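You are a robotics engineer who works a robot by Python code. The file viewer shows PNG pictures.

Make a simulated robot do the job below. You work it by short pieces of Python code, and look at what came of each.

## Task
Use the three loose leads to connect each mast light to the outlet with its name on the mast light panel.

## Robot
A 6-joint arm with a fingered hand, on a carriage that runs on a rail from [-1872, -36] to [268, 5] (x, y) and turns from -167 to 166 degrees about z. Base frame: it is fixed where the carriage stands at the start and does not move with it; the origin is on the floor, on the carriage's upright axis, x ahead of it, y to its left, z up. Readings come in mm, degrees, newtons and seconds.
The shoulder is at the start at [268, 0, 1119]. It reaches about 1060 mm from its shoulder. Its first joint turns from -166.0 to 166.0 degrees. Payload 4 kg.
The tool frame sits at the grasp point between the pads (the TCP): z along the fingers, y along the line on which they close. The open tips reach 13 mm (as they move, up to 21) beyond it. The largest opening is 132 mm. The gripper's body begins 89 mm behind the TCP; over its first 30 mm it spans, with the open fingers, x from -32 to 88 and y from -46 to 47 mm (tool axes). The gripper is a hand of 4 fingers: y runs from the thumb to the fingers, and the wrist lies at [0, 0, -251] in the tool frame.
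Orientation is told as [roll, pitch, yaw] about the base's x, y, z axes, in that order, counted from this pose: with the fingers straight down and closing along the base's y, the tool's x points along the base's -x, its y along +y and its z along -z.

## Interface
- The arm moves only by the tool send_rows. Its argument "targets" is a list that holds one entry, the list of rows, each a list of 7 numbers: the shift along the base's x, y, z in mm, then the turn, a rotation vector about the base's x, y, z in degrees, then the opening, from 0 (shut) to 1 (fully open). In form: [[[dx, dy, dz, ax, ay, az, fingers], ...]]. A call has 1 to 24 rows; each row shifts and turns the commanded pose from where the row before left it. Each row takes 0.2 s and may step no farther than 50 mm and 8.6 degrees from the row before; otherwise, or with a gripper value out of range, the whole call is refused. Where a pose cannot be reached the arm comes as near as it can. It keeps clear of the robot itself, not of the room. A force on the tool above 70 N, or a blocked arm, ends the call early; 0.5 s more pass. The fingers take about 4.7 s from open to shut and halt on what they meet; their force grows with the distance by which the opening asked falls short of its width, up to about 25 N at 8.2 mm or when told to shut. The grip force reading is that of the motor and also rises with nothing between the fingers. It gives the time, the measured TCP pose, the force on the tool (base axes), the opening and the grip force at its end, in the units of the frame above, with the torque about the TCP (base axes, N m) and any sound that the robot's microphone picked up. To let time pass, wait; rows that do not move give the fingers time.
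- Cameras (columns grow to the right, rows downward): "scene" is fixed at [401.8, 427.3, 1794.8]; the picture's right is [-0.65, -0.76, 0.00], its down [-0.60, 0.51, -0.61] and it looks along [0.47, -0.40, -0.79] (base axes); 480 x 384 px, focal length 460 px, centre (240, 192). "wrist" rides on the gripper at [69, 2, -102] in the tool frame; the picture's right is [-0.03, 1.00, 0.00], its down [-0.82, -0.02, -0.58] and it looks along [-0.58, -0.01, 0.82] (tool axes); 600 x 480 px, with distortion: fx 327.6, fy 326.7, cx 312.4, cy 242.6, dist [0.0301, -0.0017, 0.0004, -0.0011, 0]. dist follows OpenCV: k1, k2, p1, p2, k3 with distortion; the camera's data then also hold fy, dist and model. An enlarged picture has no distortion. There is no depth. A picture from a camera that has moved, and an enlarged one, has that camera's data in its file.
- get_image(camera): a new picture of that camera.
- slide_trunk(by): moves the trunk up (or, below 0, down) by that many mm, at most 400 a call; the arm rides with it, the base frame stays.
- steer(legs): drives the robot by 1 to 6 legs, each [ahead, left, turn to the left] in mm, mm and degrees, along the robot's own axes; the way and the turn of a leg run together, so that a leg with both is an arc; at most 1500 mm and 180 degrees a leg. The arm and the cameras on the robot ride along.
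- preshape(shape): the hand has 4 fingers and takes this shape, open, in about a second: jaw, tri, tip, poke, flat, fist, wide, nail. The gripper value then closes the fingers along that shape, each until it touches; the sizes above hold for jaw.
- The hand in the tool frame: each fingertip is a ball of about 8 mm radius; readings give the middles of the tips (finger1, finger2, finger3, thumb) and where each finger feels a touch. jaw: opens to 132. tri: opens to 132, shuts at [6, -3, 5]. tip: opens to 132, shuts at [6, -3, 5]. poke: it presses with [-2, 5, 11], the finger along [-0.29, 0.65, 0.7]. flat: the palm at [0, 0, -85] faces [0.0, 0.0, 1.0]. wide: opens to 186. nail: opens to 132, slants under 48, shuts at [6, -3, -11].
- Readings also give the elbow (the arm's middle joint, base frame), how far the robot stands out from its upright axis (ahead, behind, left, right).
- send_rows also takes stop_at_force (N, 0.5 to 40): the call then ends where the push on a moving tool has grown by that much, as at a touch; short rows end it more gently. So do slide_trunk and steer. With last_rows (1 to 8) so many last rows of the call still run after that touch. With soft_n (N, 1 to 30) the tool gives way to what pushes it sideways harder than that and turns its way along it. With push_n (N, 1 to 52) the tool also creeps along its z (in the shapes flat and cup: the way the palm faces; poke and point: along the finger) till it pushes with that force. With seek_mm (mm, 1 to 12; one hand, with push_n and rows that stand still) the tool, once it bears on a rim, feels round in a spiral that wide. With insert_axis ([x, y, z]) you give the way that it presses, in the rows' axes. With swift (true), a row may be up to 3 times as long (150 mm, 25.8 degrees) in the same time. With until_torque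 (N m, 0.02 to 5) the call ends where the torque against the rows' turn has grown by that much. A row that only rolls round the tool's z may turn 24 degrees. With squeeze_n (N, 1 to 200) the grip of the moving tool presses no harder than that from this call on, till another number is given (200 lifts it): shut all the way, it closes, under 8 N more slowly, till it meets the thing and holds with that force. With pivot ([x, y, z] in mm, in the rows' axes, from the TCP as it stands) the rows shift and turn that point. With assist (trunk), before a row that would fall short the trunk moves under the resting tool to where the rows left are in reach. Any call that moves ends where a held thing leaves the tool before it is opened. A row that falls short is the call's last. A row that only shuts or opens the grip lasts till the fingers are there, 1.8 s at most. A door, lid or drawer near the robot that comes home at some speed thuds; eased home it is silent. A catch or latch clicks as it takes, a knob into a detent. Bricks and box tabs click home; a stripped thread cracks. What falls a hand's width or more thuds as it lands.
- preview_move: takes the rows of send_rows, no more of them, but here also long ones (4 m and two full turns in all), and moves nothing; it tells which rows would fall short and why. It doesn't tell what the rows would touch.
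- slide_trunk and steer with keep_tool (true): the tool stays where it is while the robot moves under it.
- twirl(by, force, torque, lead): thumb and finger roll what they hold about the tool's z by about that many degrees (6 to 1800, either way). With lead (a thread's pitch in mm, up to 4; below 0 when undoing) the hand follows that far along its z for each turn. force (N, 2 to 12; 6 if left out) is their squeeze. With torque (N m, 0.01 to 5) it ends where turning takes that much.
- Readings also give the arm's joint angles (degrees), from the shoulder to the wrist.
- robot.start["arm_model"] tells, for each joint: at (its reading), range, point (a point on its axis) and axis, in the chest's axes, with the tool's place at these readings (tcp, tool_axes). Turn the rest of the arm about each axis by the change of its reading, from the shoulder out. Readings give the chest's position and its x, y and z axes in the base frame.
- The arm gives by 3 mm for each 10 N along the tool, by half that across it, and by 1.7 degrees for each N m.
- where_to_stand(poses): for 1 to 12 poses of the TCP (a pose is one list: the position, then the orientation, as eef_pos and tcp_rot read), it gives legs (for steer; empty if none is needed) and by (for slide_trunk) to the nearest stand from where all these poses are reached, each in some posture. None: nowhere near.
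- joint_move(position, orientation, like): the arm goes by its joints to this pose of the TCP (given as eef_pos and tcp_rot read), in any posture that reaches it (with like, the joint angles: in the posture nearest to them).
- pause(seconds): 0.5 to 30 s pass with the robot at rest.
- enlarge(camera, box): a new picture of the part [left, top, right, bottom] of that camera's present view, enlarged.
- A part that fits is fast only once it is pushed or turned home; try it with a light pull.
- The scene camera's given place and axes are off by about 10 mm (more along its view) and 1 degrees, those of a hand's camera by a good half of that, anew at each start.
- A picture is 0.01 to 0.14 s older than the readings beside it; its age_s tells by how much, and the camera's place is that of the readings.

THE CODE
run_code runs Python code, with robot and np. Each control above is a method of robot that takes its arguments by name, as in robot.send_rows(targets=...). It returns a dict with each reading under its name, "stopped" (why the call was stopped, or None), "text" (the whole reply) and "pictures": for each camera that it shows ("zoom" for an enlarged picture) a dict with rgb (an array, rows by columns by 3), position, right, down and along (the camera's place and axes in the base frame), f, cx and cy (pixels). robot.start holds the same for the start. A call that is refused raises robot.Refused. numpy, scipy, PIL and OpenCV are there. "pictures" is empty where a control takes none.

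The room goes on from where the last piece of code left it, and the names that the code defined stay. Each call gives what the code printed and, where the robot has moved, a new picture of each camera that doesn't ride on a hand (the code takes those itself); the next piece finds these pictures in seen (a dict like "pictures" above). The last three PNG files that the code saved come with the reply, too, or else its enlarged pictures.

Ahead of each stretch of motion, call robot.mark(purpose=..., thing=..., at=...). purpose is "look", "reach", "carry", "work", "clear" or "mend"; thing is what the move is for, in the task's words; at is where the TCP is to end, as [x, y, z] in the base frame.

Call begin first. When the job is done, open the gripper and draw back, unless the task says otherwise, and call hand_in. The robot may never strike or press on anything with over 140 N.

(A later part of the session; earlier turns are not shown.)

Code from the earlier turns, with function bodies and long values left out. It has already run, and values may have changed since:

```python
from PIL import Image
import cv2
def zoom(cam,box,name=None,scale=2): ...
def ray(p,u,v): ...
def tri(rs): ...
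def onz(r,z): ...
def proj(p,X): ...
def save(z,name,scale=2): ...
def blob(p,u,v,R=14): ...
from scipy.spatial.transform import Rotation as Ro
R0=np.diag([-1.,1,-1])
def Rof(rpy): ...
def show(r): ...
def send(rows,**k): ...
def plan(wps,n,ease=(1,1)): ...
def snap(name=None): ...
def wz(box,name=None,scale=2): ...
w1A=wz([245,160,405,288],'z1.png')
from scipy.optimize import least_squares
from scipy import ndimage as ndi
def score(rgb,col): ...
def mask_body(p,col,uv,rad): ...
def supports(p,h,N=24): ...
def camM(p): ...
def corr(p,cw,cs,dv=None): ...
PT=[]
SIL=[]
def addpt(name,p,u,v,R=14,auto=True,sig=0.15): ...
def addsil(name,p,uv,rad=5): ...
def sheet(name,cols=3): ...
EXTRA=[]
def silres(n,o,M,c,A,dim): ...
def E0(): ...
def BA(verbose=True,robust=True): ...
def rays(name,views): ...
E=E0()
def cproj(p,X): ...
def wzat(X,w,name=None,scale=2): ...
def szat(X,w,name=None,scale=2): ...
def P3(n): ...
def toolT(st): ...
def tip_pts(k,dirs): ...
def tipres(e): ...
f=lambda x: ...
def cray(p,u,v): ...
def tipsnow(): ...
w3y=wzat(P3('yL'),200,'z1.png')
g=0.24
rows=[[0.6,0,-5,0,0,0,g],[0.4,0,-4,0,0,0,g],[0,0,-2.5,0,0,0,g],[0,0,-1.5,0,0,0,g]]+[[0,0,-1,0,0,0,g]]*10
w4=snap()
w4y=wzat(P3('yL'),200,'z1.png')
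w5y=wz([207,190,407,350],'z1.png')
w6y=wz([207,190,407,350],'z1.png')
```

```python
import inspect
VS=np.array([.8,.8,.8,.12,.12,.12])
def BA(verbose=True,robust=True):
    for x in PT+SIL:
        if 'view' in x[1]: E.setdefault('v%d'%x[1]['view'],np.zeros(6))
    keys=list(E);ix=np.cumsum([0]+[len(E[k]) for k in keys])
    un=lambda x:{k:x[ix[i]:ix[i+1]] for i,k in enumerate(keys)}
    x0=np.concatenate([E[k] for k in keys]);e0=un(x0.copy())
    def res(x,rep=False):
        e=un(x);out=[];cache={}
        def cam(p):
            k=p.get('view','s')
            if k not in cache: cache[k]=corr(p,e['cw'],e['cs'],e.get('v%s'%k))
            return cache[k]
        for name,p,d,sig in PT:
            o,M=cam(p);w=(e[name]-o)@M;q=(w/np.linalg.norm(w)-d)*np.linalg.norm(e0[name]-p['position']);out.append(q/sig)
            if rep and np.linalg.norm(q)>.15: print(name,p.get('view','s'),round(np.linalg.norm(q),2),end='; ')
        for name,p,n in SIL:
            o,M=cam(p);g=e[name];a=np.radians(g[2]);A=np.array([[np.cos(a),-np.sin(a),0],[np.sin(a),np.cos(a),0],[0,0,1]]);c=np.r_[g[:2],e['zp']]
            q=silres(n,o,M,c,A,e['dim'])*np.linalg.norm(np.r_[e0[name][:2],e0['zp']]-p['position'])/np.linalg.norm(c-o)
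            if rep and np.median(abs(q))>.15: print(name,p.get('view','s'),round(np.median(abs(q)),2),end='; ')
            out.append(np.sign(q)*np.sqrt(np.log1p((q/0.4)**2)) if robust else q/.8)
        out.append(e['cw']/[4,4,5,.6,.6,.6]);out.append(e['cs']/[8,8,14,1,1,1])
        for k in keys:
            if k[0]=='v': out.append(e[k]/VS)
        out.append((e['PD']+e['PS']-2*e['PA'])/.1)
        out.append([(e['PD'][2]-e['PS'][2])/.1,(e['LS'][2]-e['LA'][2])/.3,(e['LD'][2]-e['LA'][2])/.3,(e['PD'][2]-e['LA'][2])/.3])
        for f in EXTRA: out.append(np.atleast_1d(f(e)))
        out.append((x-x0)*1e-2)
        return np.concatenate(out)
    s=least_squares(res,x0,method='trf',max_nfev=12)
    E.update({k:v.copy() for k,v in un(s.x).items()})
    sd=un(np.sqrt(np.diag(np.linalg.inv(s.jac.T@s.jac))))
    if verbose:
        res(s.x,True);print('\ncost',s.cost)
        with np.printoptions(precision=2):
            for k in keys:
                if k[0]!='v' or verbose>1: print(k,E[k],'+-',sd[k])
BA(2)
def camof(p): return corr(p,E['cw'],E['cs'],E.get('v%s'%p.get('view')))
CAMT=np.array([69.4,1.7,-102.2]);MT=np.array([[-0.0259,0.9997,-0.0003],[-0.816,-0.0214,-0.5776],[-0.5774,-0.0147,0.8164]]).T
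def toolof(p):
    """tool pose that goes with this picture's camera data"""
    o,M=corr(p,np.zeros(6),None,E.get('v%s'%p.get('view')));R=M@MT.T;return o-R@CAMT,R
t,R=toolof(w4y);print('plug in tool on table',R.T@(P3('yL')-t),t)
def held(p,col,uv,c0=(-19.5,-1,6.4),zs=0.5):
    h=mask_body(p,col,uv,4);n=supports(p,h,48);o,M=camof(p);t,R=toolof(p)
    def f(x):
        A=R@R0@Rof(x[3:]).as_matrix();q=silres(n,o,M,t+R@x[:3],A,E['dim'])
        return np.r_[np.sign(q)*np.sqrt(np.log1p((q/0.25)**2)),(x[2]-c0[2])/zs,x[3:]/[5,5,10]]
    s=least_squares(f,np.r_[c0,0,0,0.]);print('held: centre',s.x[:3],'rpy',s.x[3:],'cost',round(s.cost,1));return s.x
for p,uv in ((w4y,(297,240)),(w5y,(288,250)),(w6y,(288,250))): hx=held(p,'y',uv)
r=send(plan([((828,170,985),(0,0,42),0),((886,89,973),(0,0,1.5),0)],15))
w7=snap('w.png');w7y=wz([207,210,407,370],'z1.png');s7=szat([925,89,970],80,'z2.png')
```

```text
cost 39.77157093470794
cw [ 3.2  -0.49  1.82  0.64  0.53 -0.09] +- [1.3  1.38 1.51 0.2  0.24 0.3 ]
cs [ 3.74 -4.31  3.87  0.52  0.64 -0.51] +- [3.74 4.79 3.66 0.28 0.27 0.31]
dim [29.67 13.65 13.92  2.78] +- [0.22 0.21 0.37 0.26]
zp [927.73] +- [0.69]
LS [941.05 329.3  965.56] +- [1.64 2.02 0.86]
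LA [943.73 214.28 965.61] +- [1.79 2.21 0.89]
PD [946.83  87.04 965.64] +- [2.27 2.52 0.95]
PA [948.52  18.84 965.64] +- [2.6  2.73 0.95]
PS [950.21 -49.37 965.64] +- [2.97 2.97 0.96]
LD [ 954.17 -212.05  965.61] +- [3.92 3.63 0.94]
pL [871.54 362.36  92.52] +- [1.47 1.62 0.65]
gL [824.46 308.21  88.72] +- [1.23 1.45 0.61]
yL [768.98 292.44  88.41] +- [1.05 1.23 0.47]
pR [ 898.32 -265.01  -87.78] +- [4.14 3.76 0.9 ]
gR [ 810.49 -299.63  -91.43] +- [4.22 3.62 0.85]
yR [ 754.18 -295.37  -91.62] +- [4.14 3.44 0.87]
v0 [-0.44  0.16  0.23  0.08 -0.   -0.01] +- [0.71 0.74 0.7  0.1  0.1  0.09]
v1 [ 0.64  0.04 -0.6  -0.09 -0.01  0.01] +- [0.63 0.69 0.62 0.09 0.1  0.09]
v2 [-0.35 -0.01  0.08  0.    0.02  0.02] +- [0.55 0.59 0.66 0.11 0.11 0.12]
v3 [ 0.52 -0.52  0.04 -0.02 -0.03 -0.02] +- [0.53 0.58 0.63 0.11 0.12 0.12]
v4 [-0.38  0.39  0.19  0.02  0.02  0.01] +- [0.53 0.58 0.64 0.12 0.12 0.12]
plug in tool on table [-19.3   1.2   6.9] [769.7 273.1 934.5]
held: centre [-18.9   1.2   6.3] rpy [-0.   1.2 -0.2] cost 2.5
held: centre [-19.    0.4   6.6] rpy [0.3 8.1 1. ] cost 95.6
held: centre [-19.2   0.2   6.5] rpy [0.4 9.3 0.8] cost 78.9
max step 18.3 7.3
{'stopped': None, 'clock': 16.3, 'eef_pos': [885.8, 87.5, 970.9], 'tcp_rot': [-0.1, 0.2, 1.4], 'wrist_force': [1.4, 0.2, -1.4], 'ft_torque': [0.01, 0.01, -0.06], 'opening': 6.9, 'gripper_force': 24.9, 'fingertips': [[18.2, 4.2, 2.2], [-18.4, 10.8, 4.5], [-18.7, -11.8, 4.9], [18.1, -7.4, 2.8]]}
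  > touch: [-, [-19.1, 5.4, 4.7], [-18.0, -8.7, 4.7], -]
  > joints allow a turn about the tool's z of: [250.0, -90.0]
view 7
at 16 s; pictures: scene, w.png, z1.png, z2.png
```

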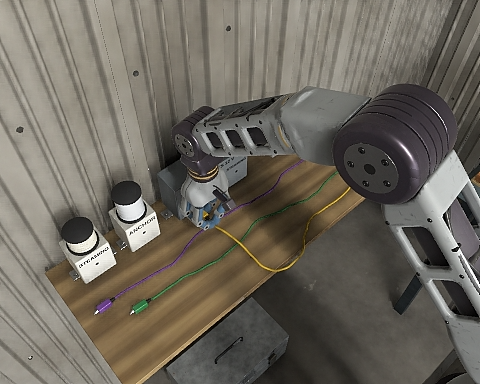

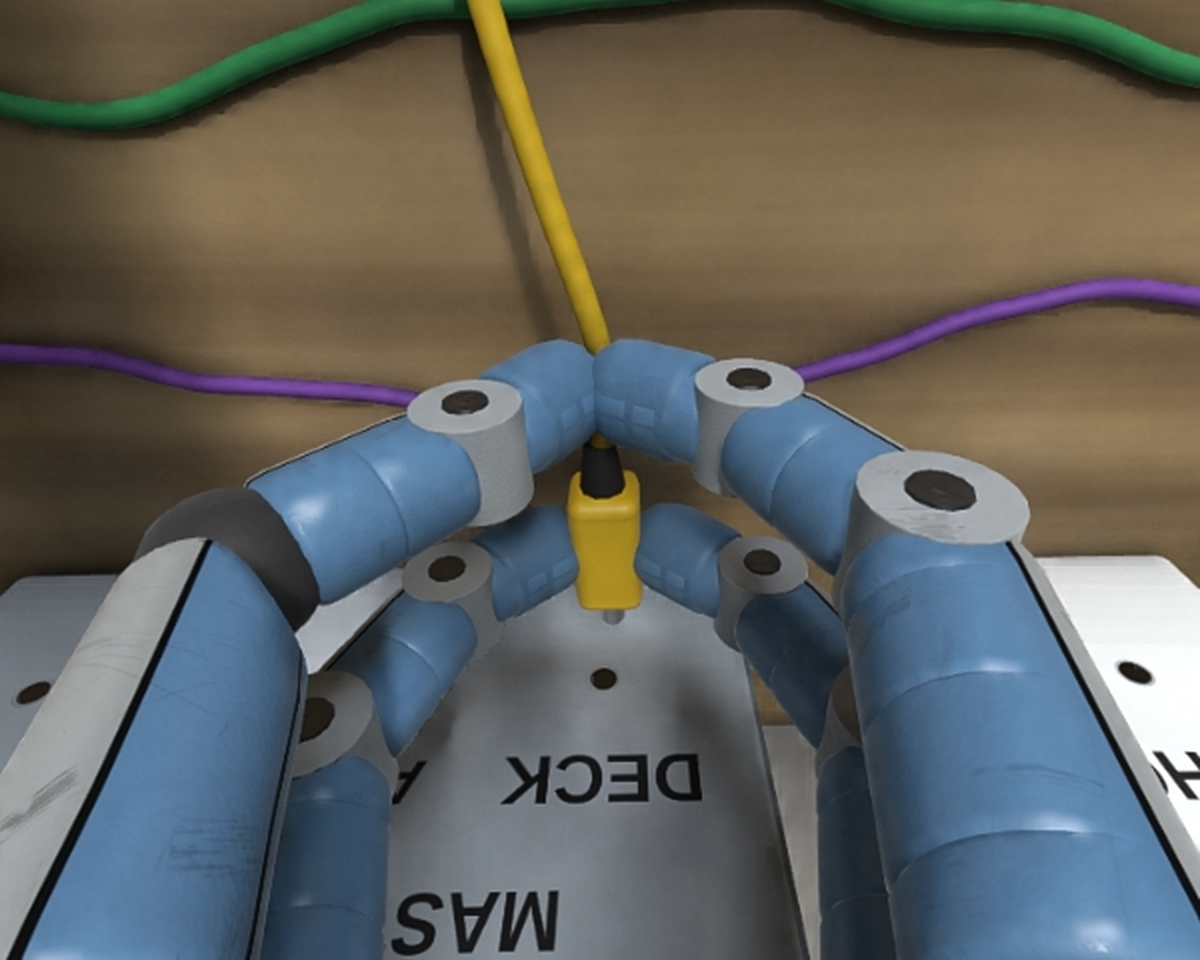

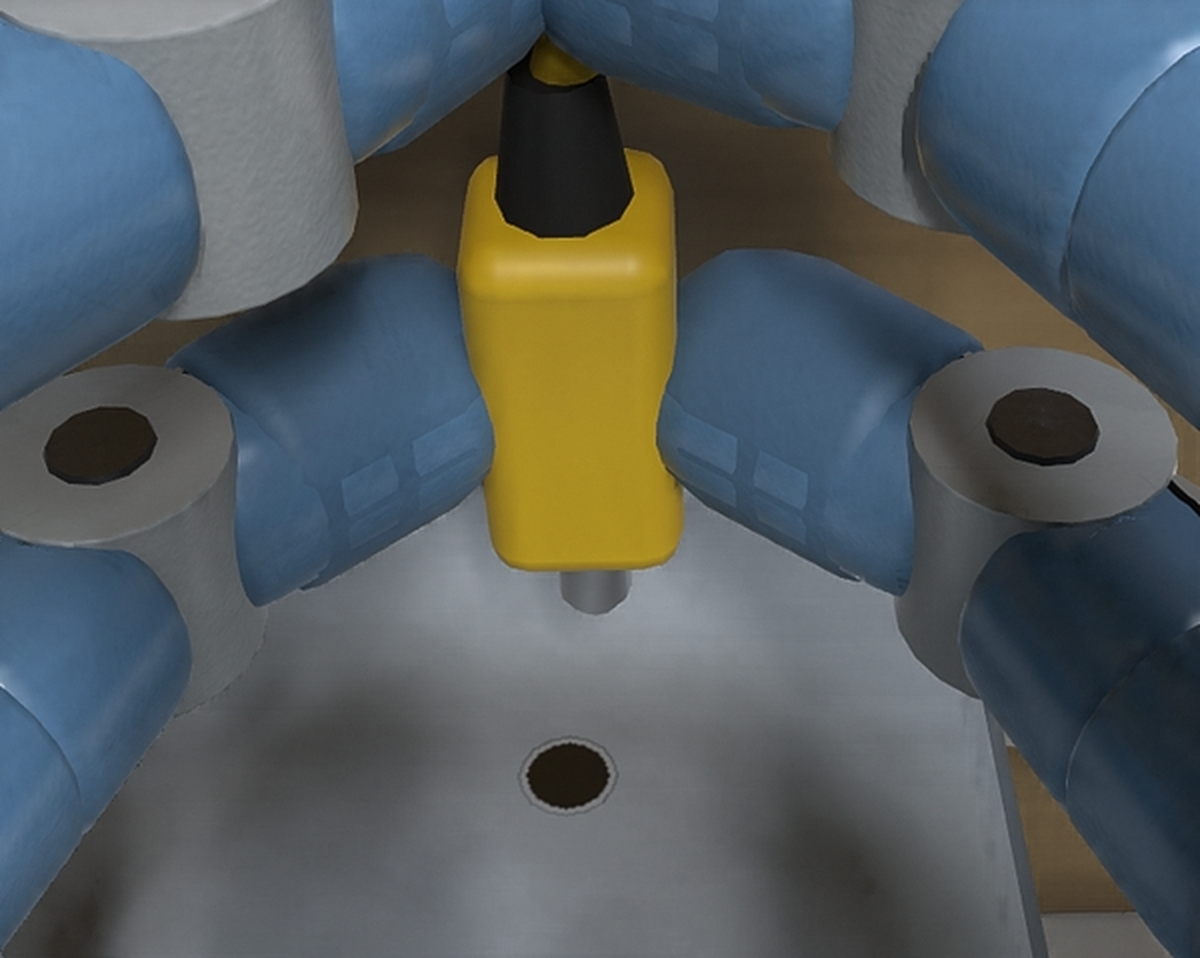

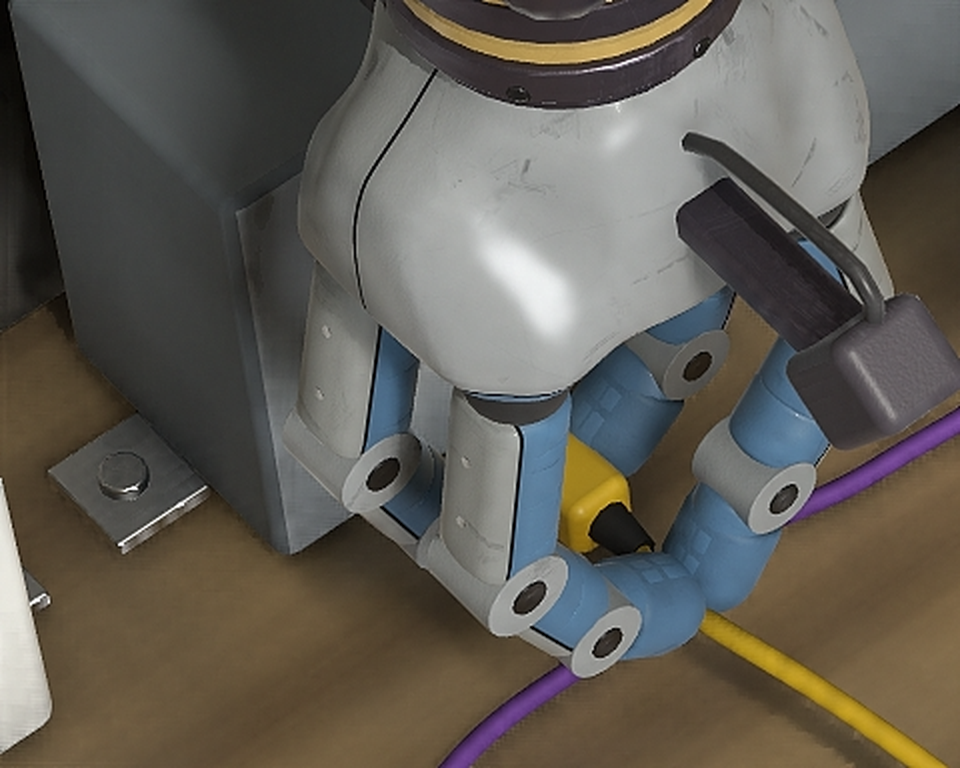

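```python
def addhole(n,w=100,name=None):
    z=wzat(E[n],w,name,1);u,v=cproj(z,E[n]);d=np.linalg.norm(E[n]-z['position'])
    g=cv2.GaussianBlur(z['rgb'].astype(np.float32).mean(2),(0,0),1)
    R=int(z['f']*9/((E[n]-z['position'])@z['along']))
    a,b=max(int(v)-R,0),max(int(u)-R,0);s=g[a:int(v)+R,b:int(u)+R]
    m=s<(np.median(s)+s.min())/2;lab,k=ndi.label(m)
    best=None
    for i in range(1,k+1):
        ys,xs=np.nonzero(lab==i)
        if len(xs)<40 or xs.min()==0 or ys.min()==0 or xs.max()==s.shape[1]-1 or ys.max()==s.shape[0]-1: continue
        dd=np.hypot(xs.mean()+b-u,ys.mean()+a-v)
        if best is None or dd<best[0]: best=(dd,xs.mean()+b,ys.mean()+a,np.ptp(xs)+1,np.ptp(ys)+1)
    print(n,'found',None if best is None else np.array(best),'px/mm',round(R/9,1))
    if best: addpt(n,z,best[1],best[2],auto=False,sig=0.1)
    return z
for n in ('PD','PS','LA'): addhole(n)
BA(1);print(E['v7'])
def held(p,col,uv,c0=(-19.5,0,6.7),zs=0.5,name=None):
    h=mask_body(p,col,uv,4);n=supports(p,h,48);o,M=camof(p);t,R=toolof(p)
    def f(x,rb=True):
        A=R@R0@Rof(x[3:]).as_matrix();q=silres(n,o,M,t+R@x[:3],A,E['dim'])
        return np.r_[np.sign(q)*np.sqrt(np.log1p((q/0.25)**2)) if rb else q/.3,(x[2]-c0[2])/zs,x[3:]/[5,5,10]]
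    s=least_squares(f,least_squares(f,np.r_[c0,0,0,0.],args=(False,)).x);x=s.x;print('held: centre',s.x[:3],'rpy',s.x[3:],'cost',round(s.cost,1))
    c=t+R@x[:3];A=R@R0@Rof(x[3:]).as_matrix()
    if name: overlay(p,c,A,name,h)
    return c,A
def cp(p,X):
    o,M=camof(p);q=dict(p);q.update(position=o,right=M[:,0],down=M[:,1],along=M[:,2]);return proj(q,X)
PIN=9.5
def overlay(p,c,A,name,h=None):
    im=cv2.resize(p['rgb'],None,fx=2,fy=2,interpolation=cv2.INTER_CUBIC);d=E['dim']
    sph=np.random.default_rng(0).normal(size=(150,3));sph/=np.linalg.norm(sph,axis=1)[:,None]
    body=[(d[:3]/2-d[3])*[a,b,e]+s*d[3] for a in(-1,1) for b in(-1,1) for e in(-1,1) for s in sph]
    ring=lambda x,r:[[x,r*np.cos(a),r*np.sin(a)] for a in np.linspace(0,6.28,24)]
    for pts in (body,ring(d[0]/2+PIN,1.5)+ring(d[0]/2+PIN-2,2.5)+ring(d[0]/2,2.5),ring(-d[0]/2,4.3),ring(-d[0]/2-10,2.9)):
        H=cv2.convexHull(np.array([cp(p,c+A@q)*2 for q in pts]).round().astype(np.int32));cv2.polylines(im,[H],True,(255,0,0),1)
    if h is not None: cv2.polylines(im,[((h+.5)*2).round().astype(np.int32)],True,(0,255,255),1)
    Image.fromarray(im).save(name)
c,A=held(w7y,'y',(288,190),name='z1.png');overlay(s7,c,A,'z2.png')
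overlay(w1A,P3('yL'),Rof([0,0,E['yL'][2]]).as_matrix(),'z3.png')
print('pin tip',c+A[:,0]*(E['dim'][0]/2+PIN),'axis',Ro.from_matrix(A).as_euler('xyz',degrees=True),'hole',E['PD'],toolof(w7y)[0])
```

```text
PD found [ 10.5 298.6 253.9  84.   67. ] px/mm 12.0
PS found [ 18.2 107.5 244.4 100.   68. ] px/mm 11.9
LA found [ 16.  402.3 251.7  98.   67. ] px/mm 12.1

cost 41.045097395749856
cw [ 3.22 -0.97  2.26  0.58  0.5  -0.09] +- [0.7  0.9  0.93 0.16 0.13 0.19]
cs [ 3.92 -4.42  4.61  0.5   0.64 -0.45] +- [3.15 4.28 2.14 0.23 0.18 0.2 ]
dim [29.63 13.63 13.9   2.78] +- [0.2  0.2  0.36 0.26]
zp [927.75] +- [0.69]
LS [940.89 328.88 965.77] +- [1.   1.03 0.81]
LA [943.4  213.99 965.86] +- [0.86 1.06 0.83]
PD [946.25  86.95 965.98] +- [1.02 1.11 0.87]
PA [947.85  18.84 965.99] +- [1.18 1.15 0.88]
PS [949.44 -49.26 965.99] +- [1.39 1.23 0.88]
LD [ 953.22 -211.71  965.86] +- [2.   1.53 0.88]
pL [871.64 362.01  92.46] +- [0.99 0.85 0.59]
gL [824.51 307.93  88.66] +- [0.78 0.76 0.53]
yL [769.03 292.21  88.37] +- [0.68 0.67 0.37]
pR [ 897.54 -264.72  -87.86] +- [2.08 1.67 0.84]
gR [ 809.75 -299.19  -91.5 ] +- [2.11 1.75 0.79]
yR [ 753.5  -294.87  -91.69] +- [2.05 1.77 0.82]
[ 0.  -0.  -0.6 -0.   0.   0.1]
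held: centre [-19.4   0.2   6.8] rpy [0.8 3.1 1.4] cost 1.3
pin tip [928.9  89.4 962.8] axis [0.7 3.4 2.7] hole [946.3  87.  966. ] [885.2  87.6 971.1]
at 16 s; pictures: z1.png, z2.png, z3.png
```

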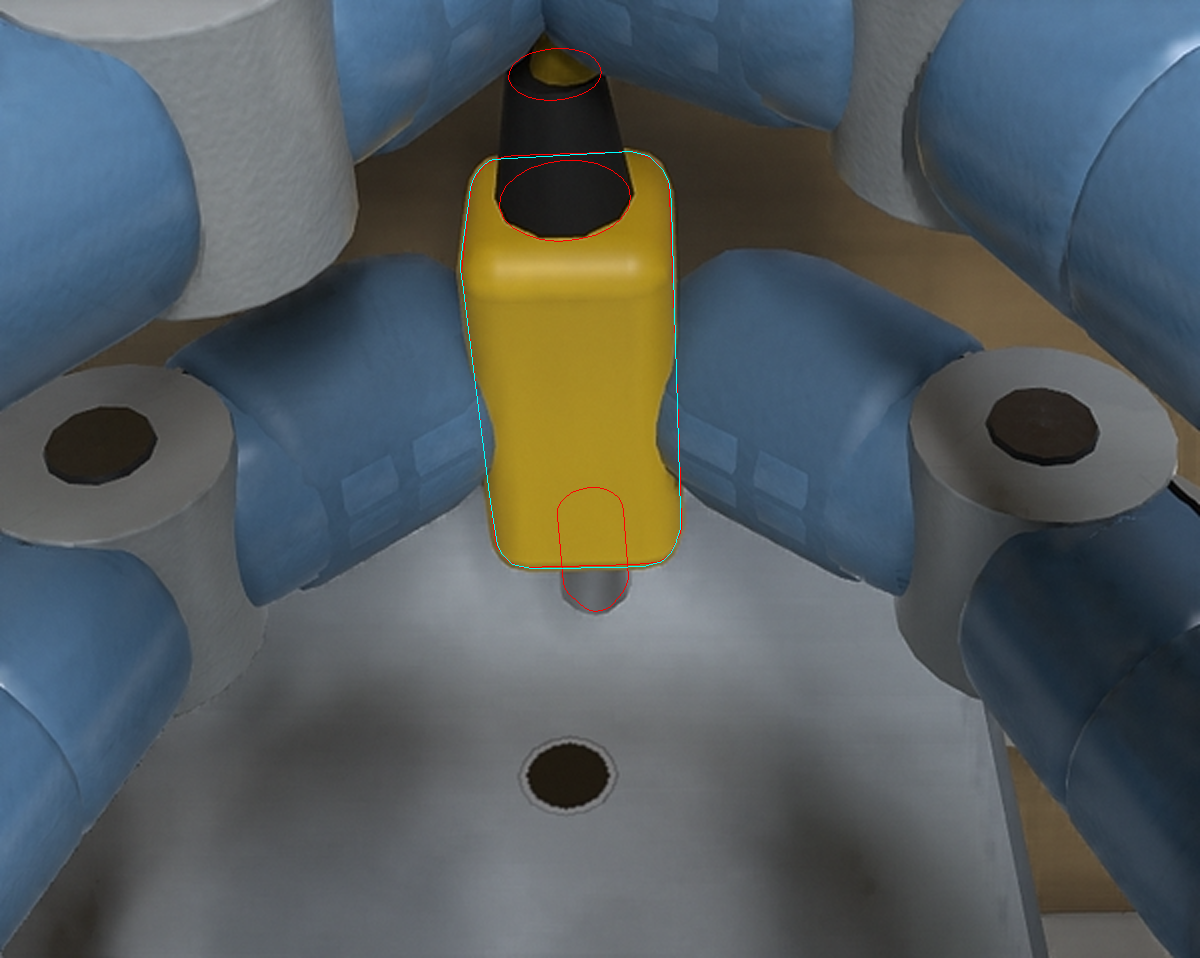

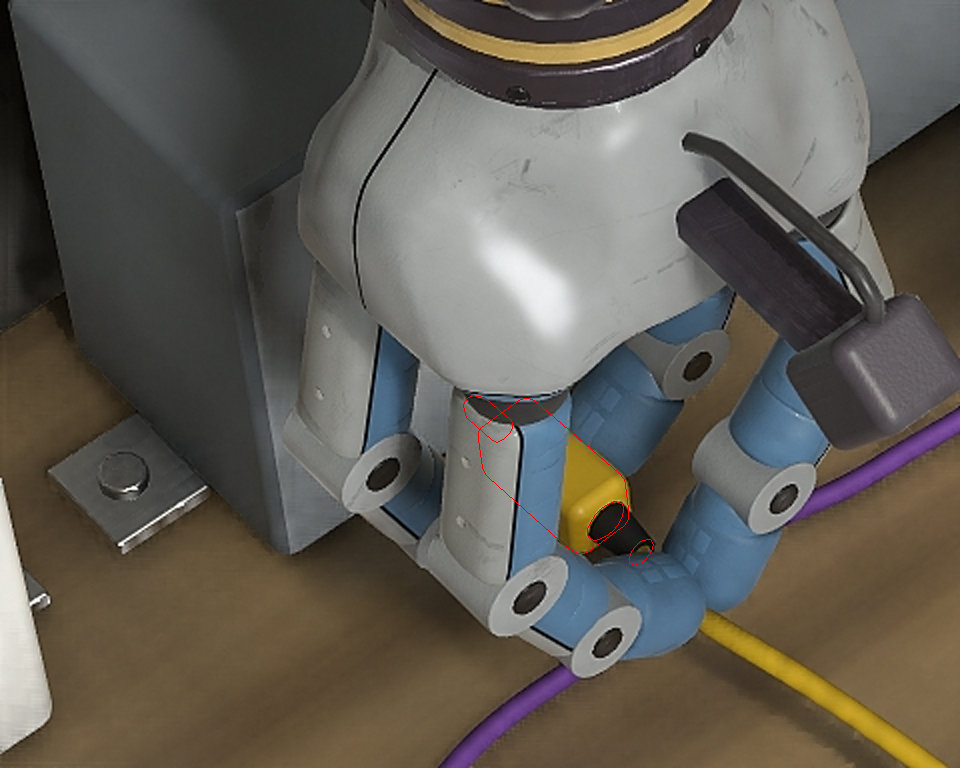

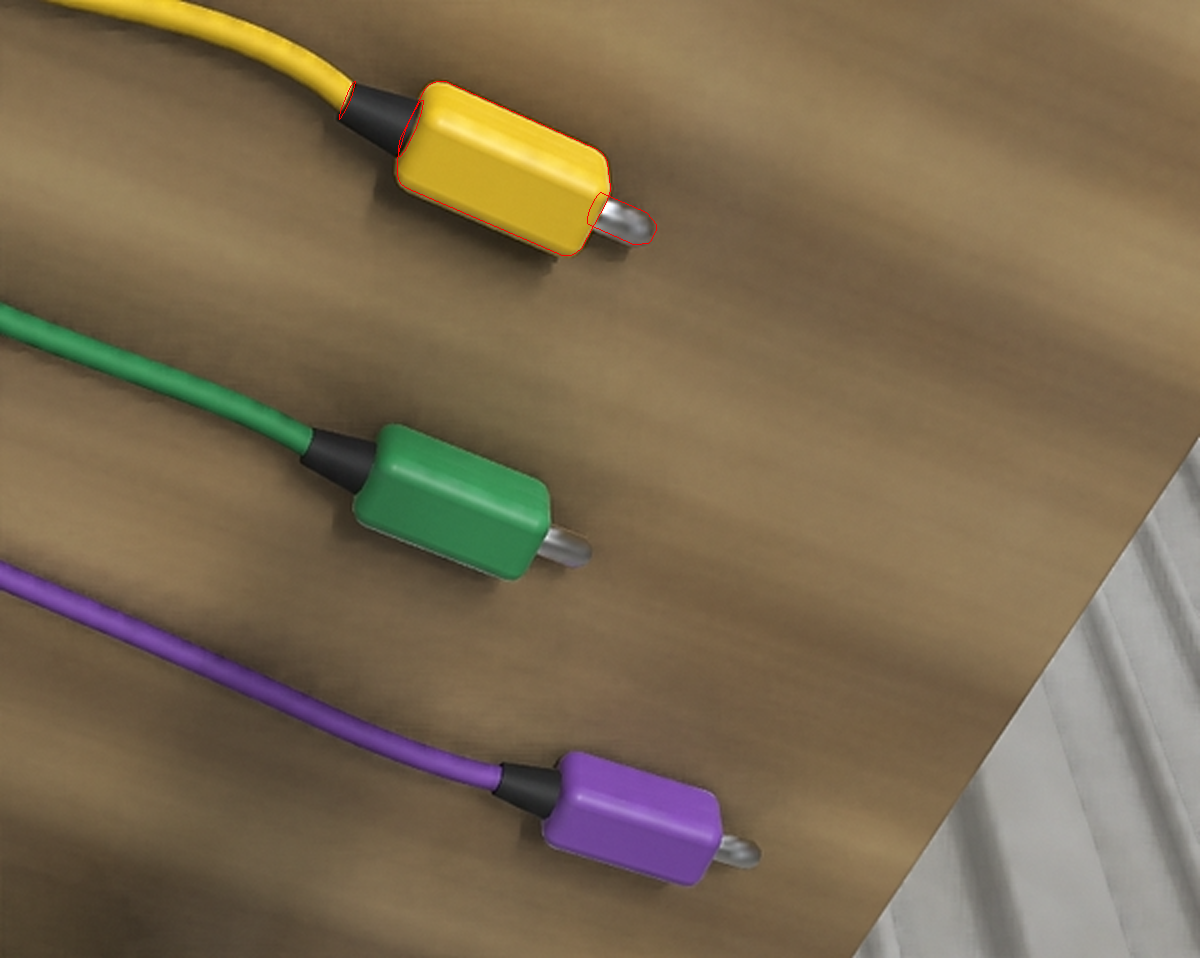

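```python
PIN=9.1
AX=Rof([0,0,1.35]).apply([1,0,0]);AY=Rof([0,0,1.35]).apply([0,1,0])
def tipof(c,A): return c+A[:,0]*(E['dim'][0]/2+PIN)
def report(c,A,h):
    d=tipof(c,A)-E[h]
    with np.printoptions(precision=2): print('tip-hole (along, left, up)',np.array([d@AX,d@AY,d[2]]),'plug rpy',Ro.from_matrix(A).as_euler('xyz',degrees=True))
def align_rows(p,c,A,h,gap,w=(.3,.35,.25,.1),rot=1.0):
    t,R=toolof(p);rv=np.cross(A[:,0],AX)*rot;dR=Ro.from_rotvec(rv)
    d=E[h]-gap*AX-dR.apply(tipof(c,A)-t)-t
    print('shift',d,'turn',np.degrees(rv))
    return [list(d*k)+list(np.degrees(rv)*k)+[0] for k in w]
robot.mark(purpose='carry',thing='left plug of the yellow lead',at=[899,86,971])
r=send(align_rows(w7y,c,A,'PD',3,rot=0.9))
w8=snap();w8y=wz([227,215,387,343]);s8=szat([925,89,970],80)
c,A=held(w8y,'y',(288,220),name='z1.png');overlay(s8,c,A,'z2.png');report(c,A,'PD');print(cp(w8y,E['PD'])*2)
```

```text
shift [14.4 -1.6  0.8] turn [ 0.1 -3.1 -1.2]
{'stopped': None, 'clock': 17.5, 'eef_pos': [901.2, 85.6, 972.7], 'tcp_rot': [0.2, -2.9, 0.3], 'wrist_force': [0.2, 0.0, -0.9], 'ft_torque': [0.04, -0.03, -0.01], 'opening': 6.9, 'gripper_force': 25.1, 'fingertips': [[18.2, 4.2, 2.2], [-18.4, 10.8, 4.5], [-18.7, -11.8, 4.9], [17.8, -5.4, 3.0]]}
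  > touch: [-, [-19.4, 6.2, 5.2], [-17.9, -8.9, 5.4], -]
  > joints allow a turn about the tool's z of: [250.0, -90.0]
view 8
held: centre [-19.3   0.2   6.7] rpy [0.9 2.7 1.2] cost 0.8
tip-hole (along, left, up) [-2.68 -1.27  1.25] plug rpy [ 0.97 -0.15  1.58]
[617.8 715.9]
at 18 s; pictures: scene, z1.png, z2.png
```

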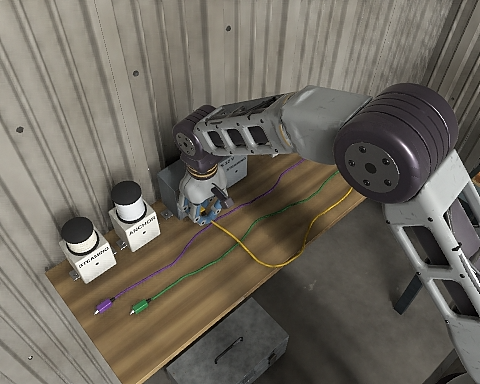

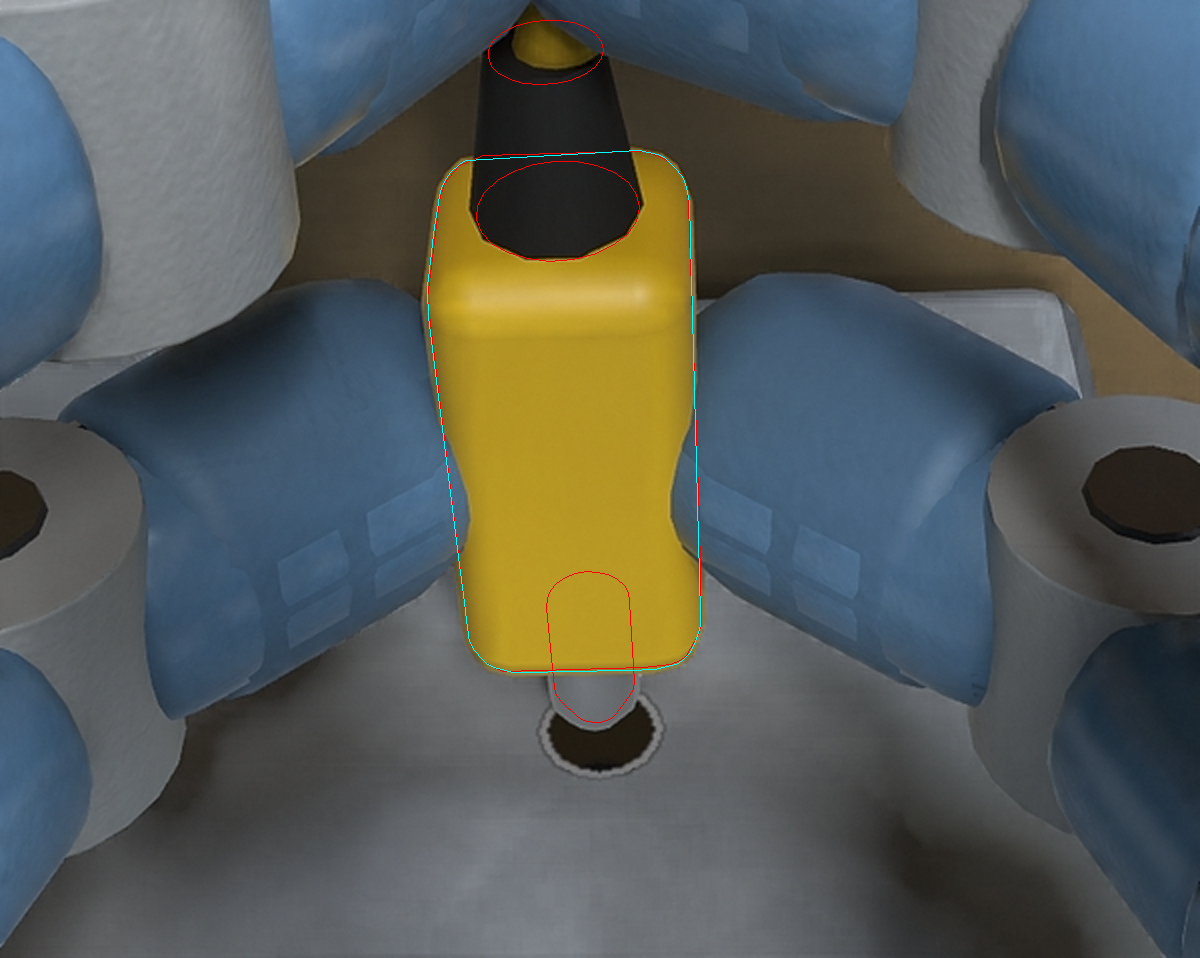

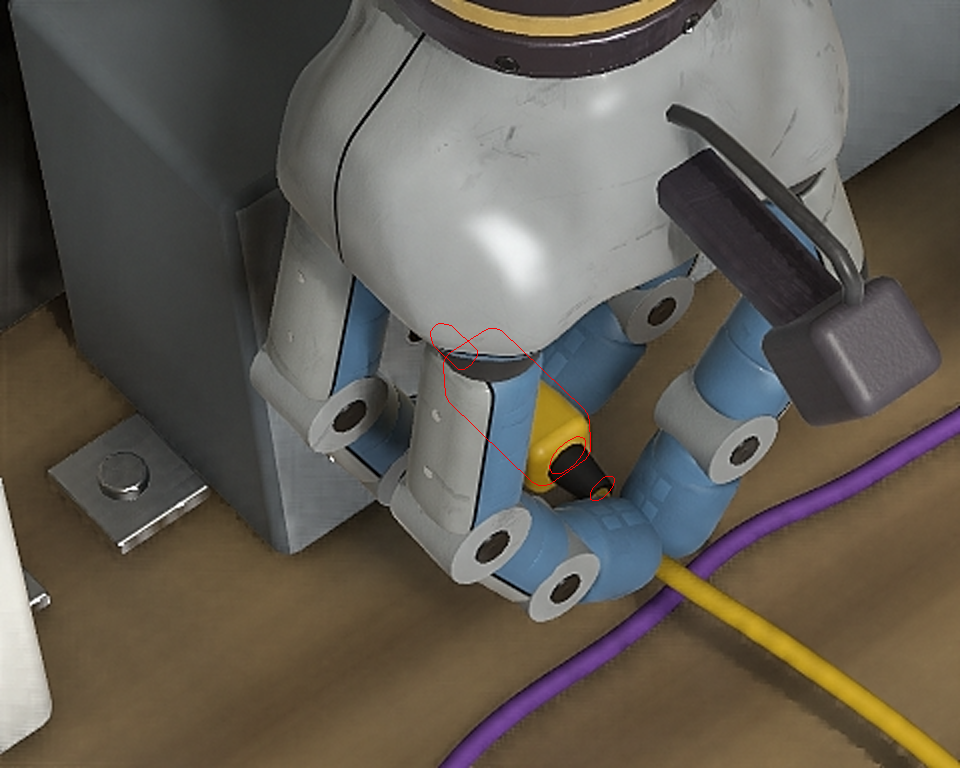

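```python
robot.mark(purpose='work',thing="yellow plug into the panel's DECK outlet",at=[912,86,972])
rows=[list(AX*1.5+AY*0.15)+[0,0,0,0]]+[list(AX*s)+[0,0,0,0] for s in (1.5,1.5,1.5,1.5,1.5,1.5,1,1,1,1)]
r=send(rows,stop_at_force=12)
w9=snap();w9y=wz([227,215,387,343]);s9=szat([925,89,970],80)
c,A=held(w9y,'y',(288,220),name='z1.png');overlay(s9,c,A,'z2.png');report(c,A,'PD');print(cp(w9y,E['PD'])*2)
```

```text
{'stopped': "stopped in row 11: the force on the tool changed by as much as was asked; the commanded pose now lies on the row's line, as far along as the tool got", 'clock': 20.9, 'eef_pos': [911.5, 85.8, 971.6], 'tcp_rot': [0.1, -2.3, 0.2], 'wrist_force': [2.1, 0.7, -1.1], 'ft_torque': [0.02, 0.0, 0.01], 'opening': 6.8, 'gripper_force': 25.5, 'fingertips': [[18.2, 4.2, 2.2], [-18.4, 10.8, 4.5], [-18.7, -11.8, 4.9], [17.8, -5.4, 3.0]]}
  > touch: [-, [-18.9, 5.9, 5.3], [-18.4, -8.1, 4.5], -]
  > joints allow a turn about the tool's z of: [250.0, -90.0]
  > stopped in row 11: the force on the tool changed by as much as was asked; the commanded pose now lies on the row's line, as far along as the tool got
view 9
held: centre [-19.4   0.2   6.8] rpy [0.9 3.5 1.4] cost 0.8
tip-hole (along, left, up) [ 7.84 -0.84 -1.93] plug rpy [0.94 1.14 1.7 ]
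[604.5 634.6]
at 21 s; pictures: scene, z1.png, z2.png
```

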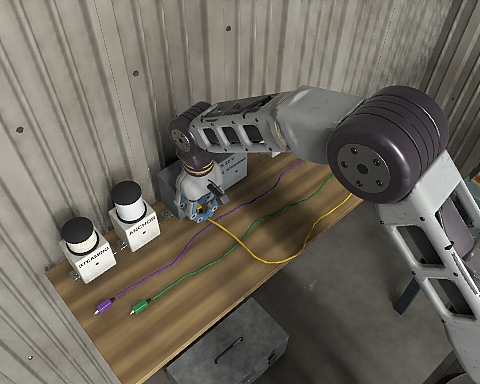

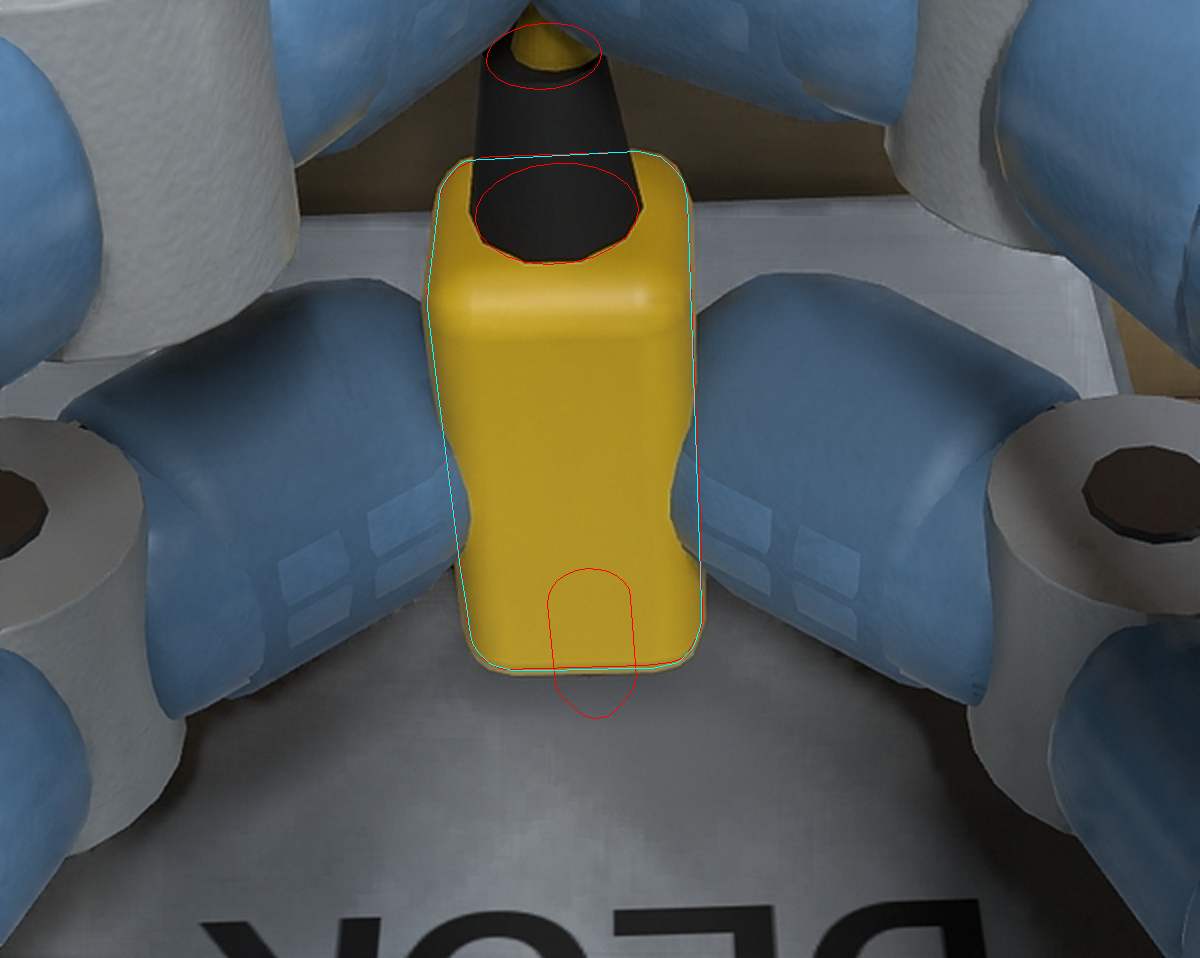

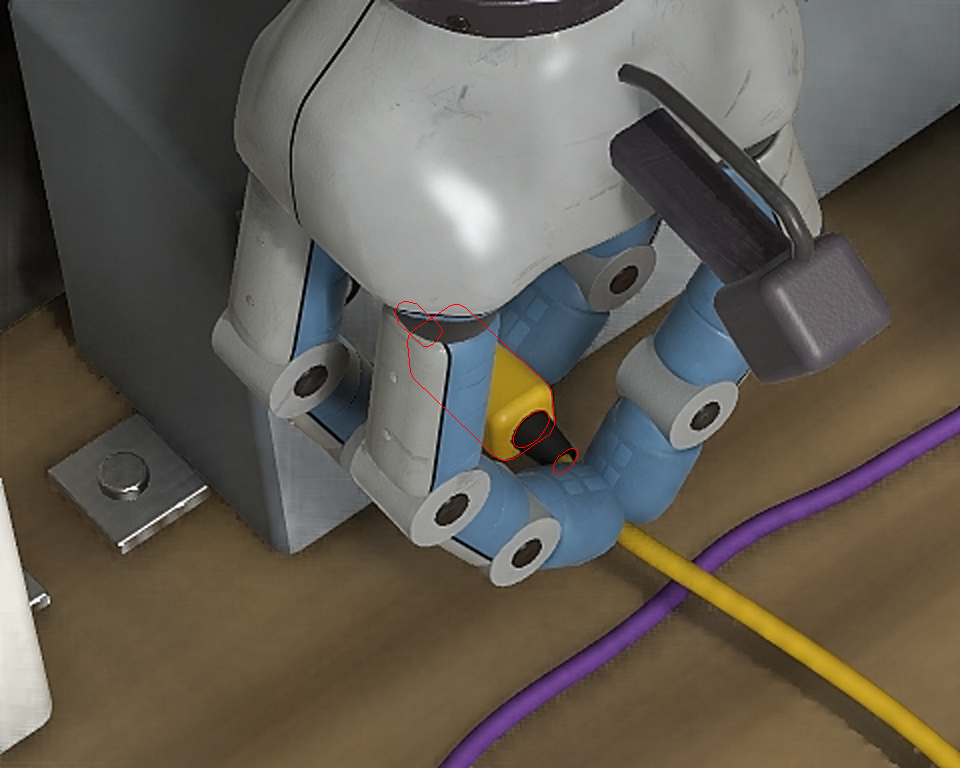

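```python
robot.mark(purpose='work',thing="yellow plug into the panel's DECK outlet",at=[913,86,972])
r=send([list(AX*s)+[0,0,0,0] for s in (1.2,1,1,.8,.6,0,0)],stop_at_force=25)
w10=snap();w10y=wz([227,215,387,343]);s10=szat([925,89,970],80)
c,A=held(w10y,'y',(288,220),name='z1.png');overlay(s10,c,A,'z2.png');report(c,A,'PD');print(cp(w10y,E['PD'])*2)
```

```text
{'stopped': None, 'clock': 22.4, 'eef_pos': [912.5, 85.8, 972.7], 'tcp_rot': [0.2, -2.4, 0.3], 'wrist_force': [-9.3, 0.2, -0.6], 'ft_torque': [0.0, 0.05, 0.02], 'opening': 6.8, 'gripper_force': 24.7, 'fingertips': [[18.2, 4.2, 2.2], [-18.4, 10.8, 4.5], [-18.7, -11.8, 4.9], [17.8, -5.4, 3.0]]}
  > mean force: [-9.04, 0.51, -0.45]
  > touch: [-, [-18.0, 6.1, 5.1], [-18.4, -7.8, 5.4], -]
  > joints allow a turn about the tool's z of: [250.0, -90.0]
view 10
held: centre [-18.8   0.2   6.8] rpy [0.7 4.2 1.5] cost 1.0
tip-hole (along, left, up) [ 9.09 -2.62 -0.58] plug rpy [0.66 1.59 1.75]
[634.2 591.5]
at 23 s; pictures: scene, z1.png, z2.png
```

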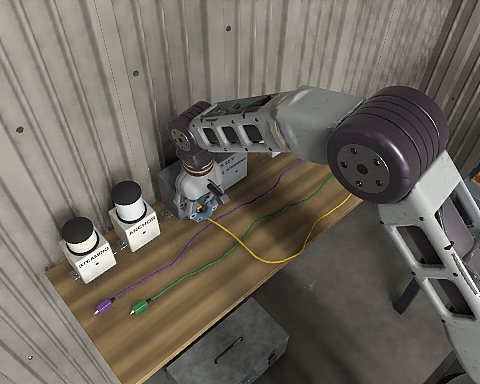

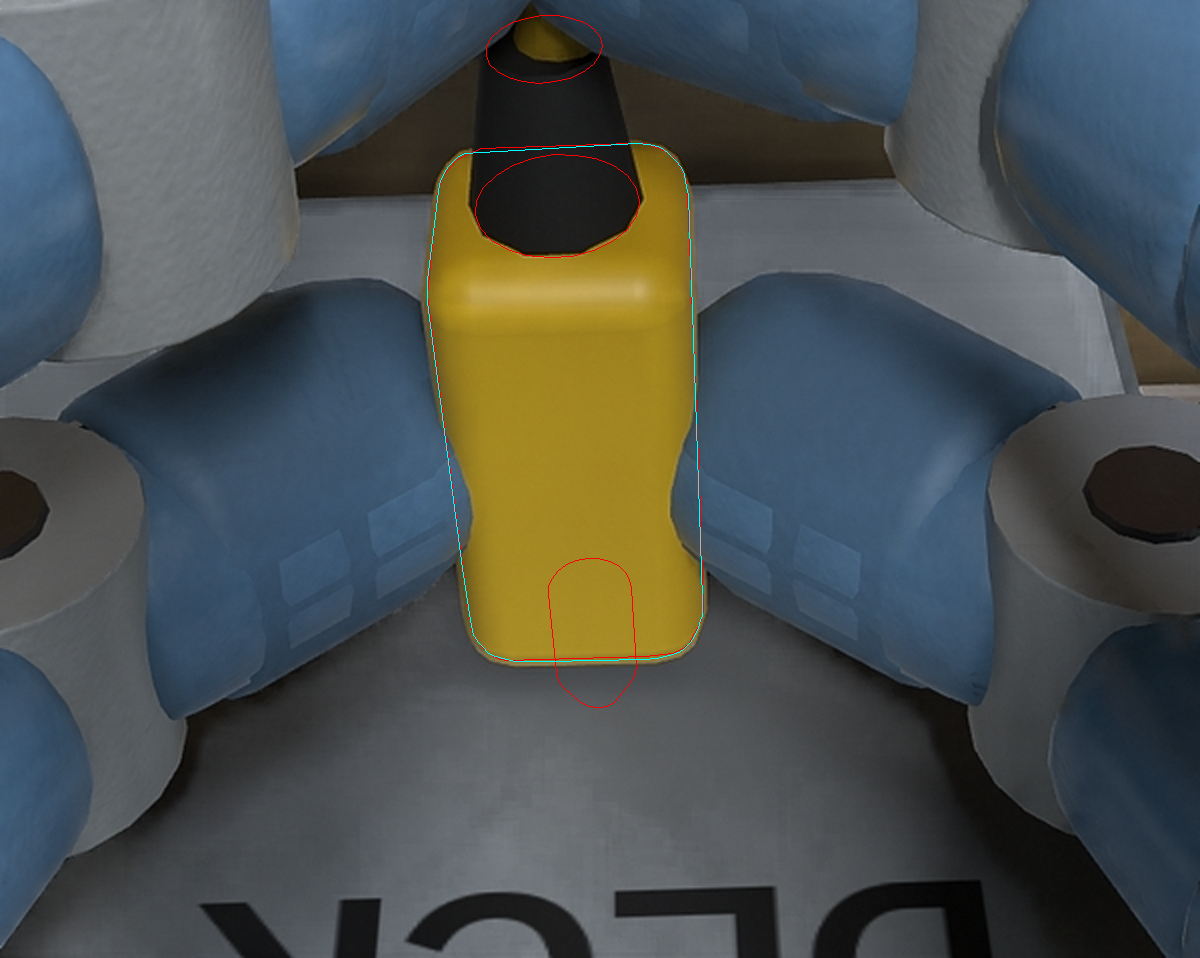

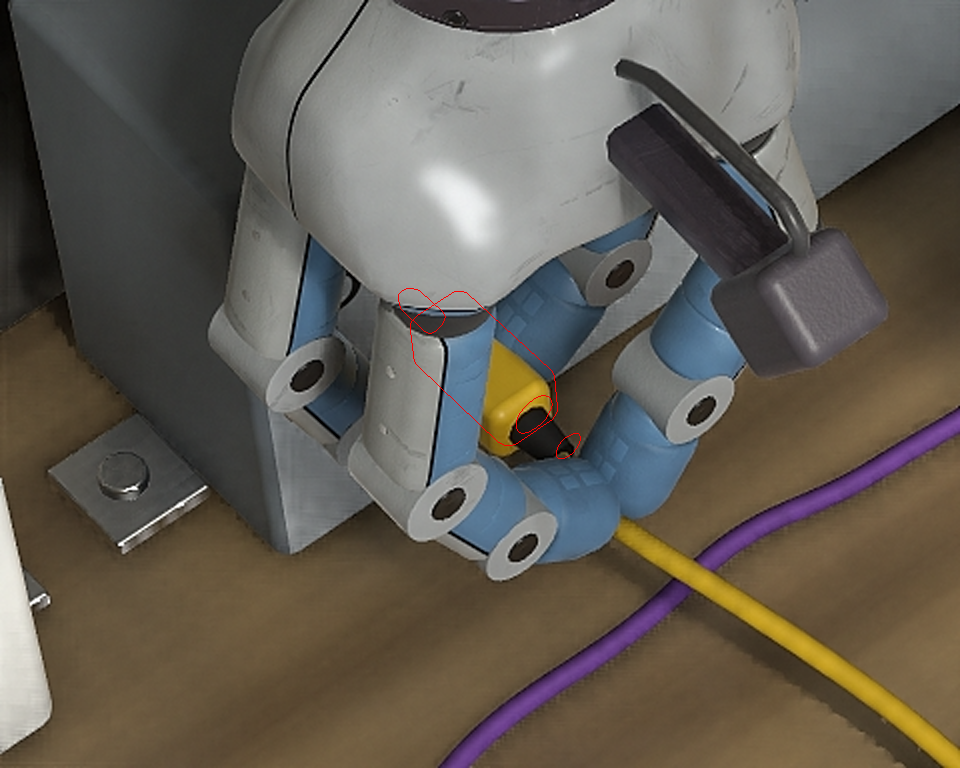

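```python
robot.mark(purpose='work',thing="yellow plug into the panel's DECK outlet",at=[914,86,972])
r=send([list(AX*s)+[0,0,0,0] for s in (1,1,.8,.6,0,0,0)],stop_at_force=16)
w11=snap();w11y=wz([227,215,387,343]);s11=szat([925,89,970],80)
c,A=held(w11y,'y',(288,220),name='z1.png');overlay(s11,c,A,'z2.png');report(c,A,'PD');print(cp(w11y,E['PD'])*2)
```

```text
{'stopped': None, 'clock': 24.9, 'eef_pos': [914.7, 86.3, 971.2], 'tcp_rot': [0.3, -2.2, 0.3], 'wrist_force': [-14.7, 0.6, 0.2], 'ft_torque': [0.01, 0.07, 0.01], 'opening': 6.8, 'gripper_force': 25.0, 'fingertips': [[18.2, 4.2, 2.2], [-18.4, 10.8, 4.5], [-18.7, -11.8, 4.9], [17.8, -5.4, 3.0]]}
  > mean force: [-14.63, 0.91, -0.63]
  > touch: [-, [-18.7, 7.1, 5.0], [-17.8, -8.1, 4.2], -]
  > joints allow a turn about the tool's z of: [250.0, -90.0]
  > heard: snap
view 11
held: centre [-18.5   0.3   6.8] rpy [0.6 3.5 1.2] cost 0.9
tip-hole (along, left, up) [ 9.28 -1.12 -0.21] plug rpy [0.7  1.11 1.46]
[607.5 585.6]
at 25 s; pictures: scene, z1.png, z2.png
```

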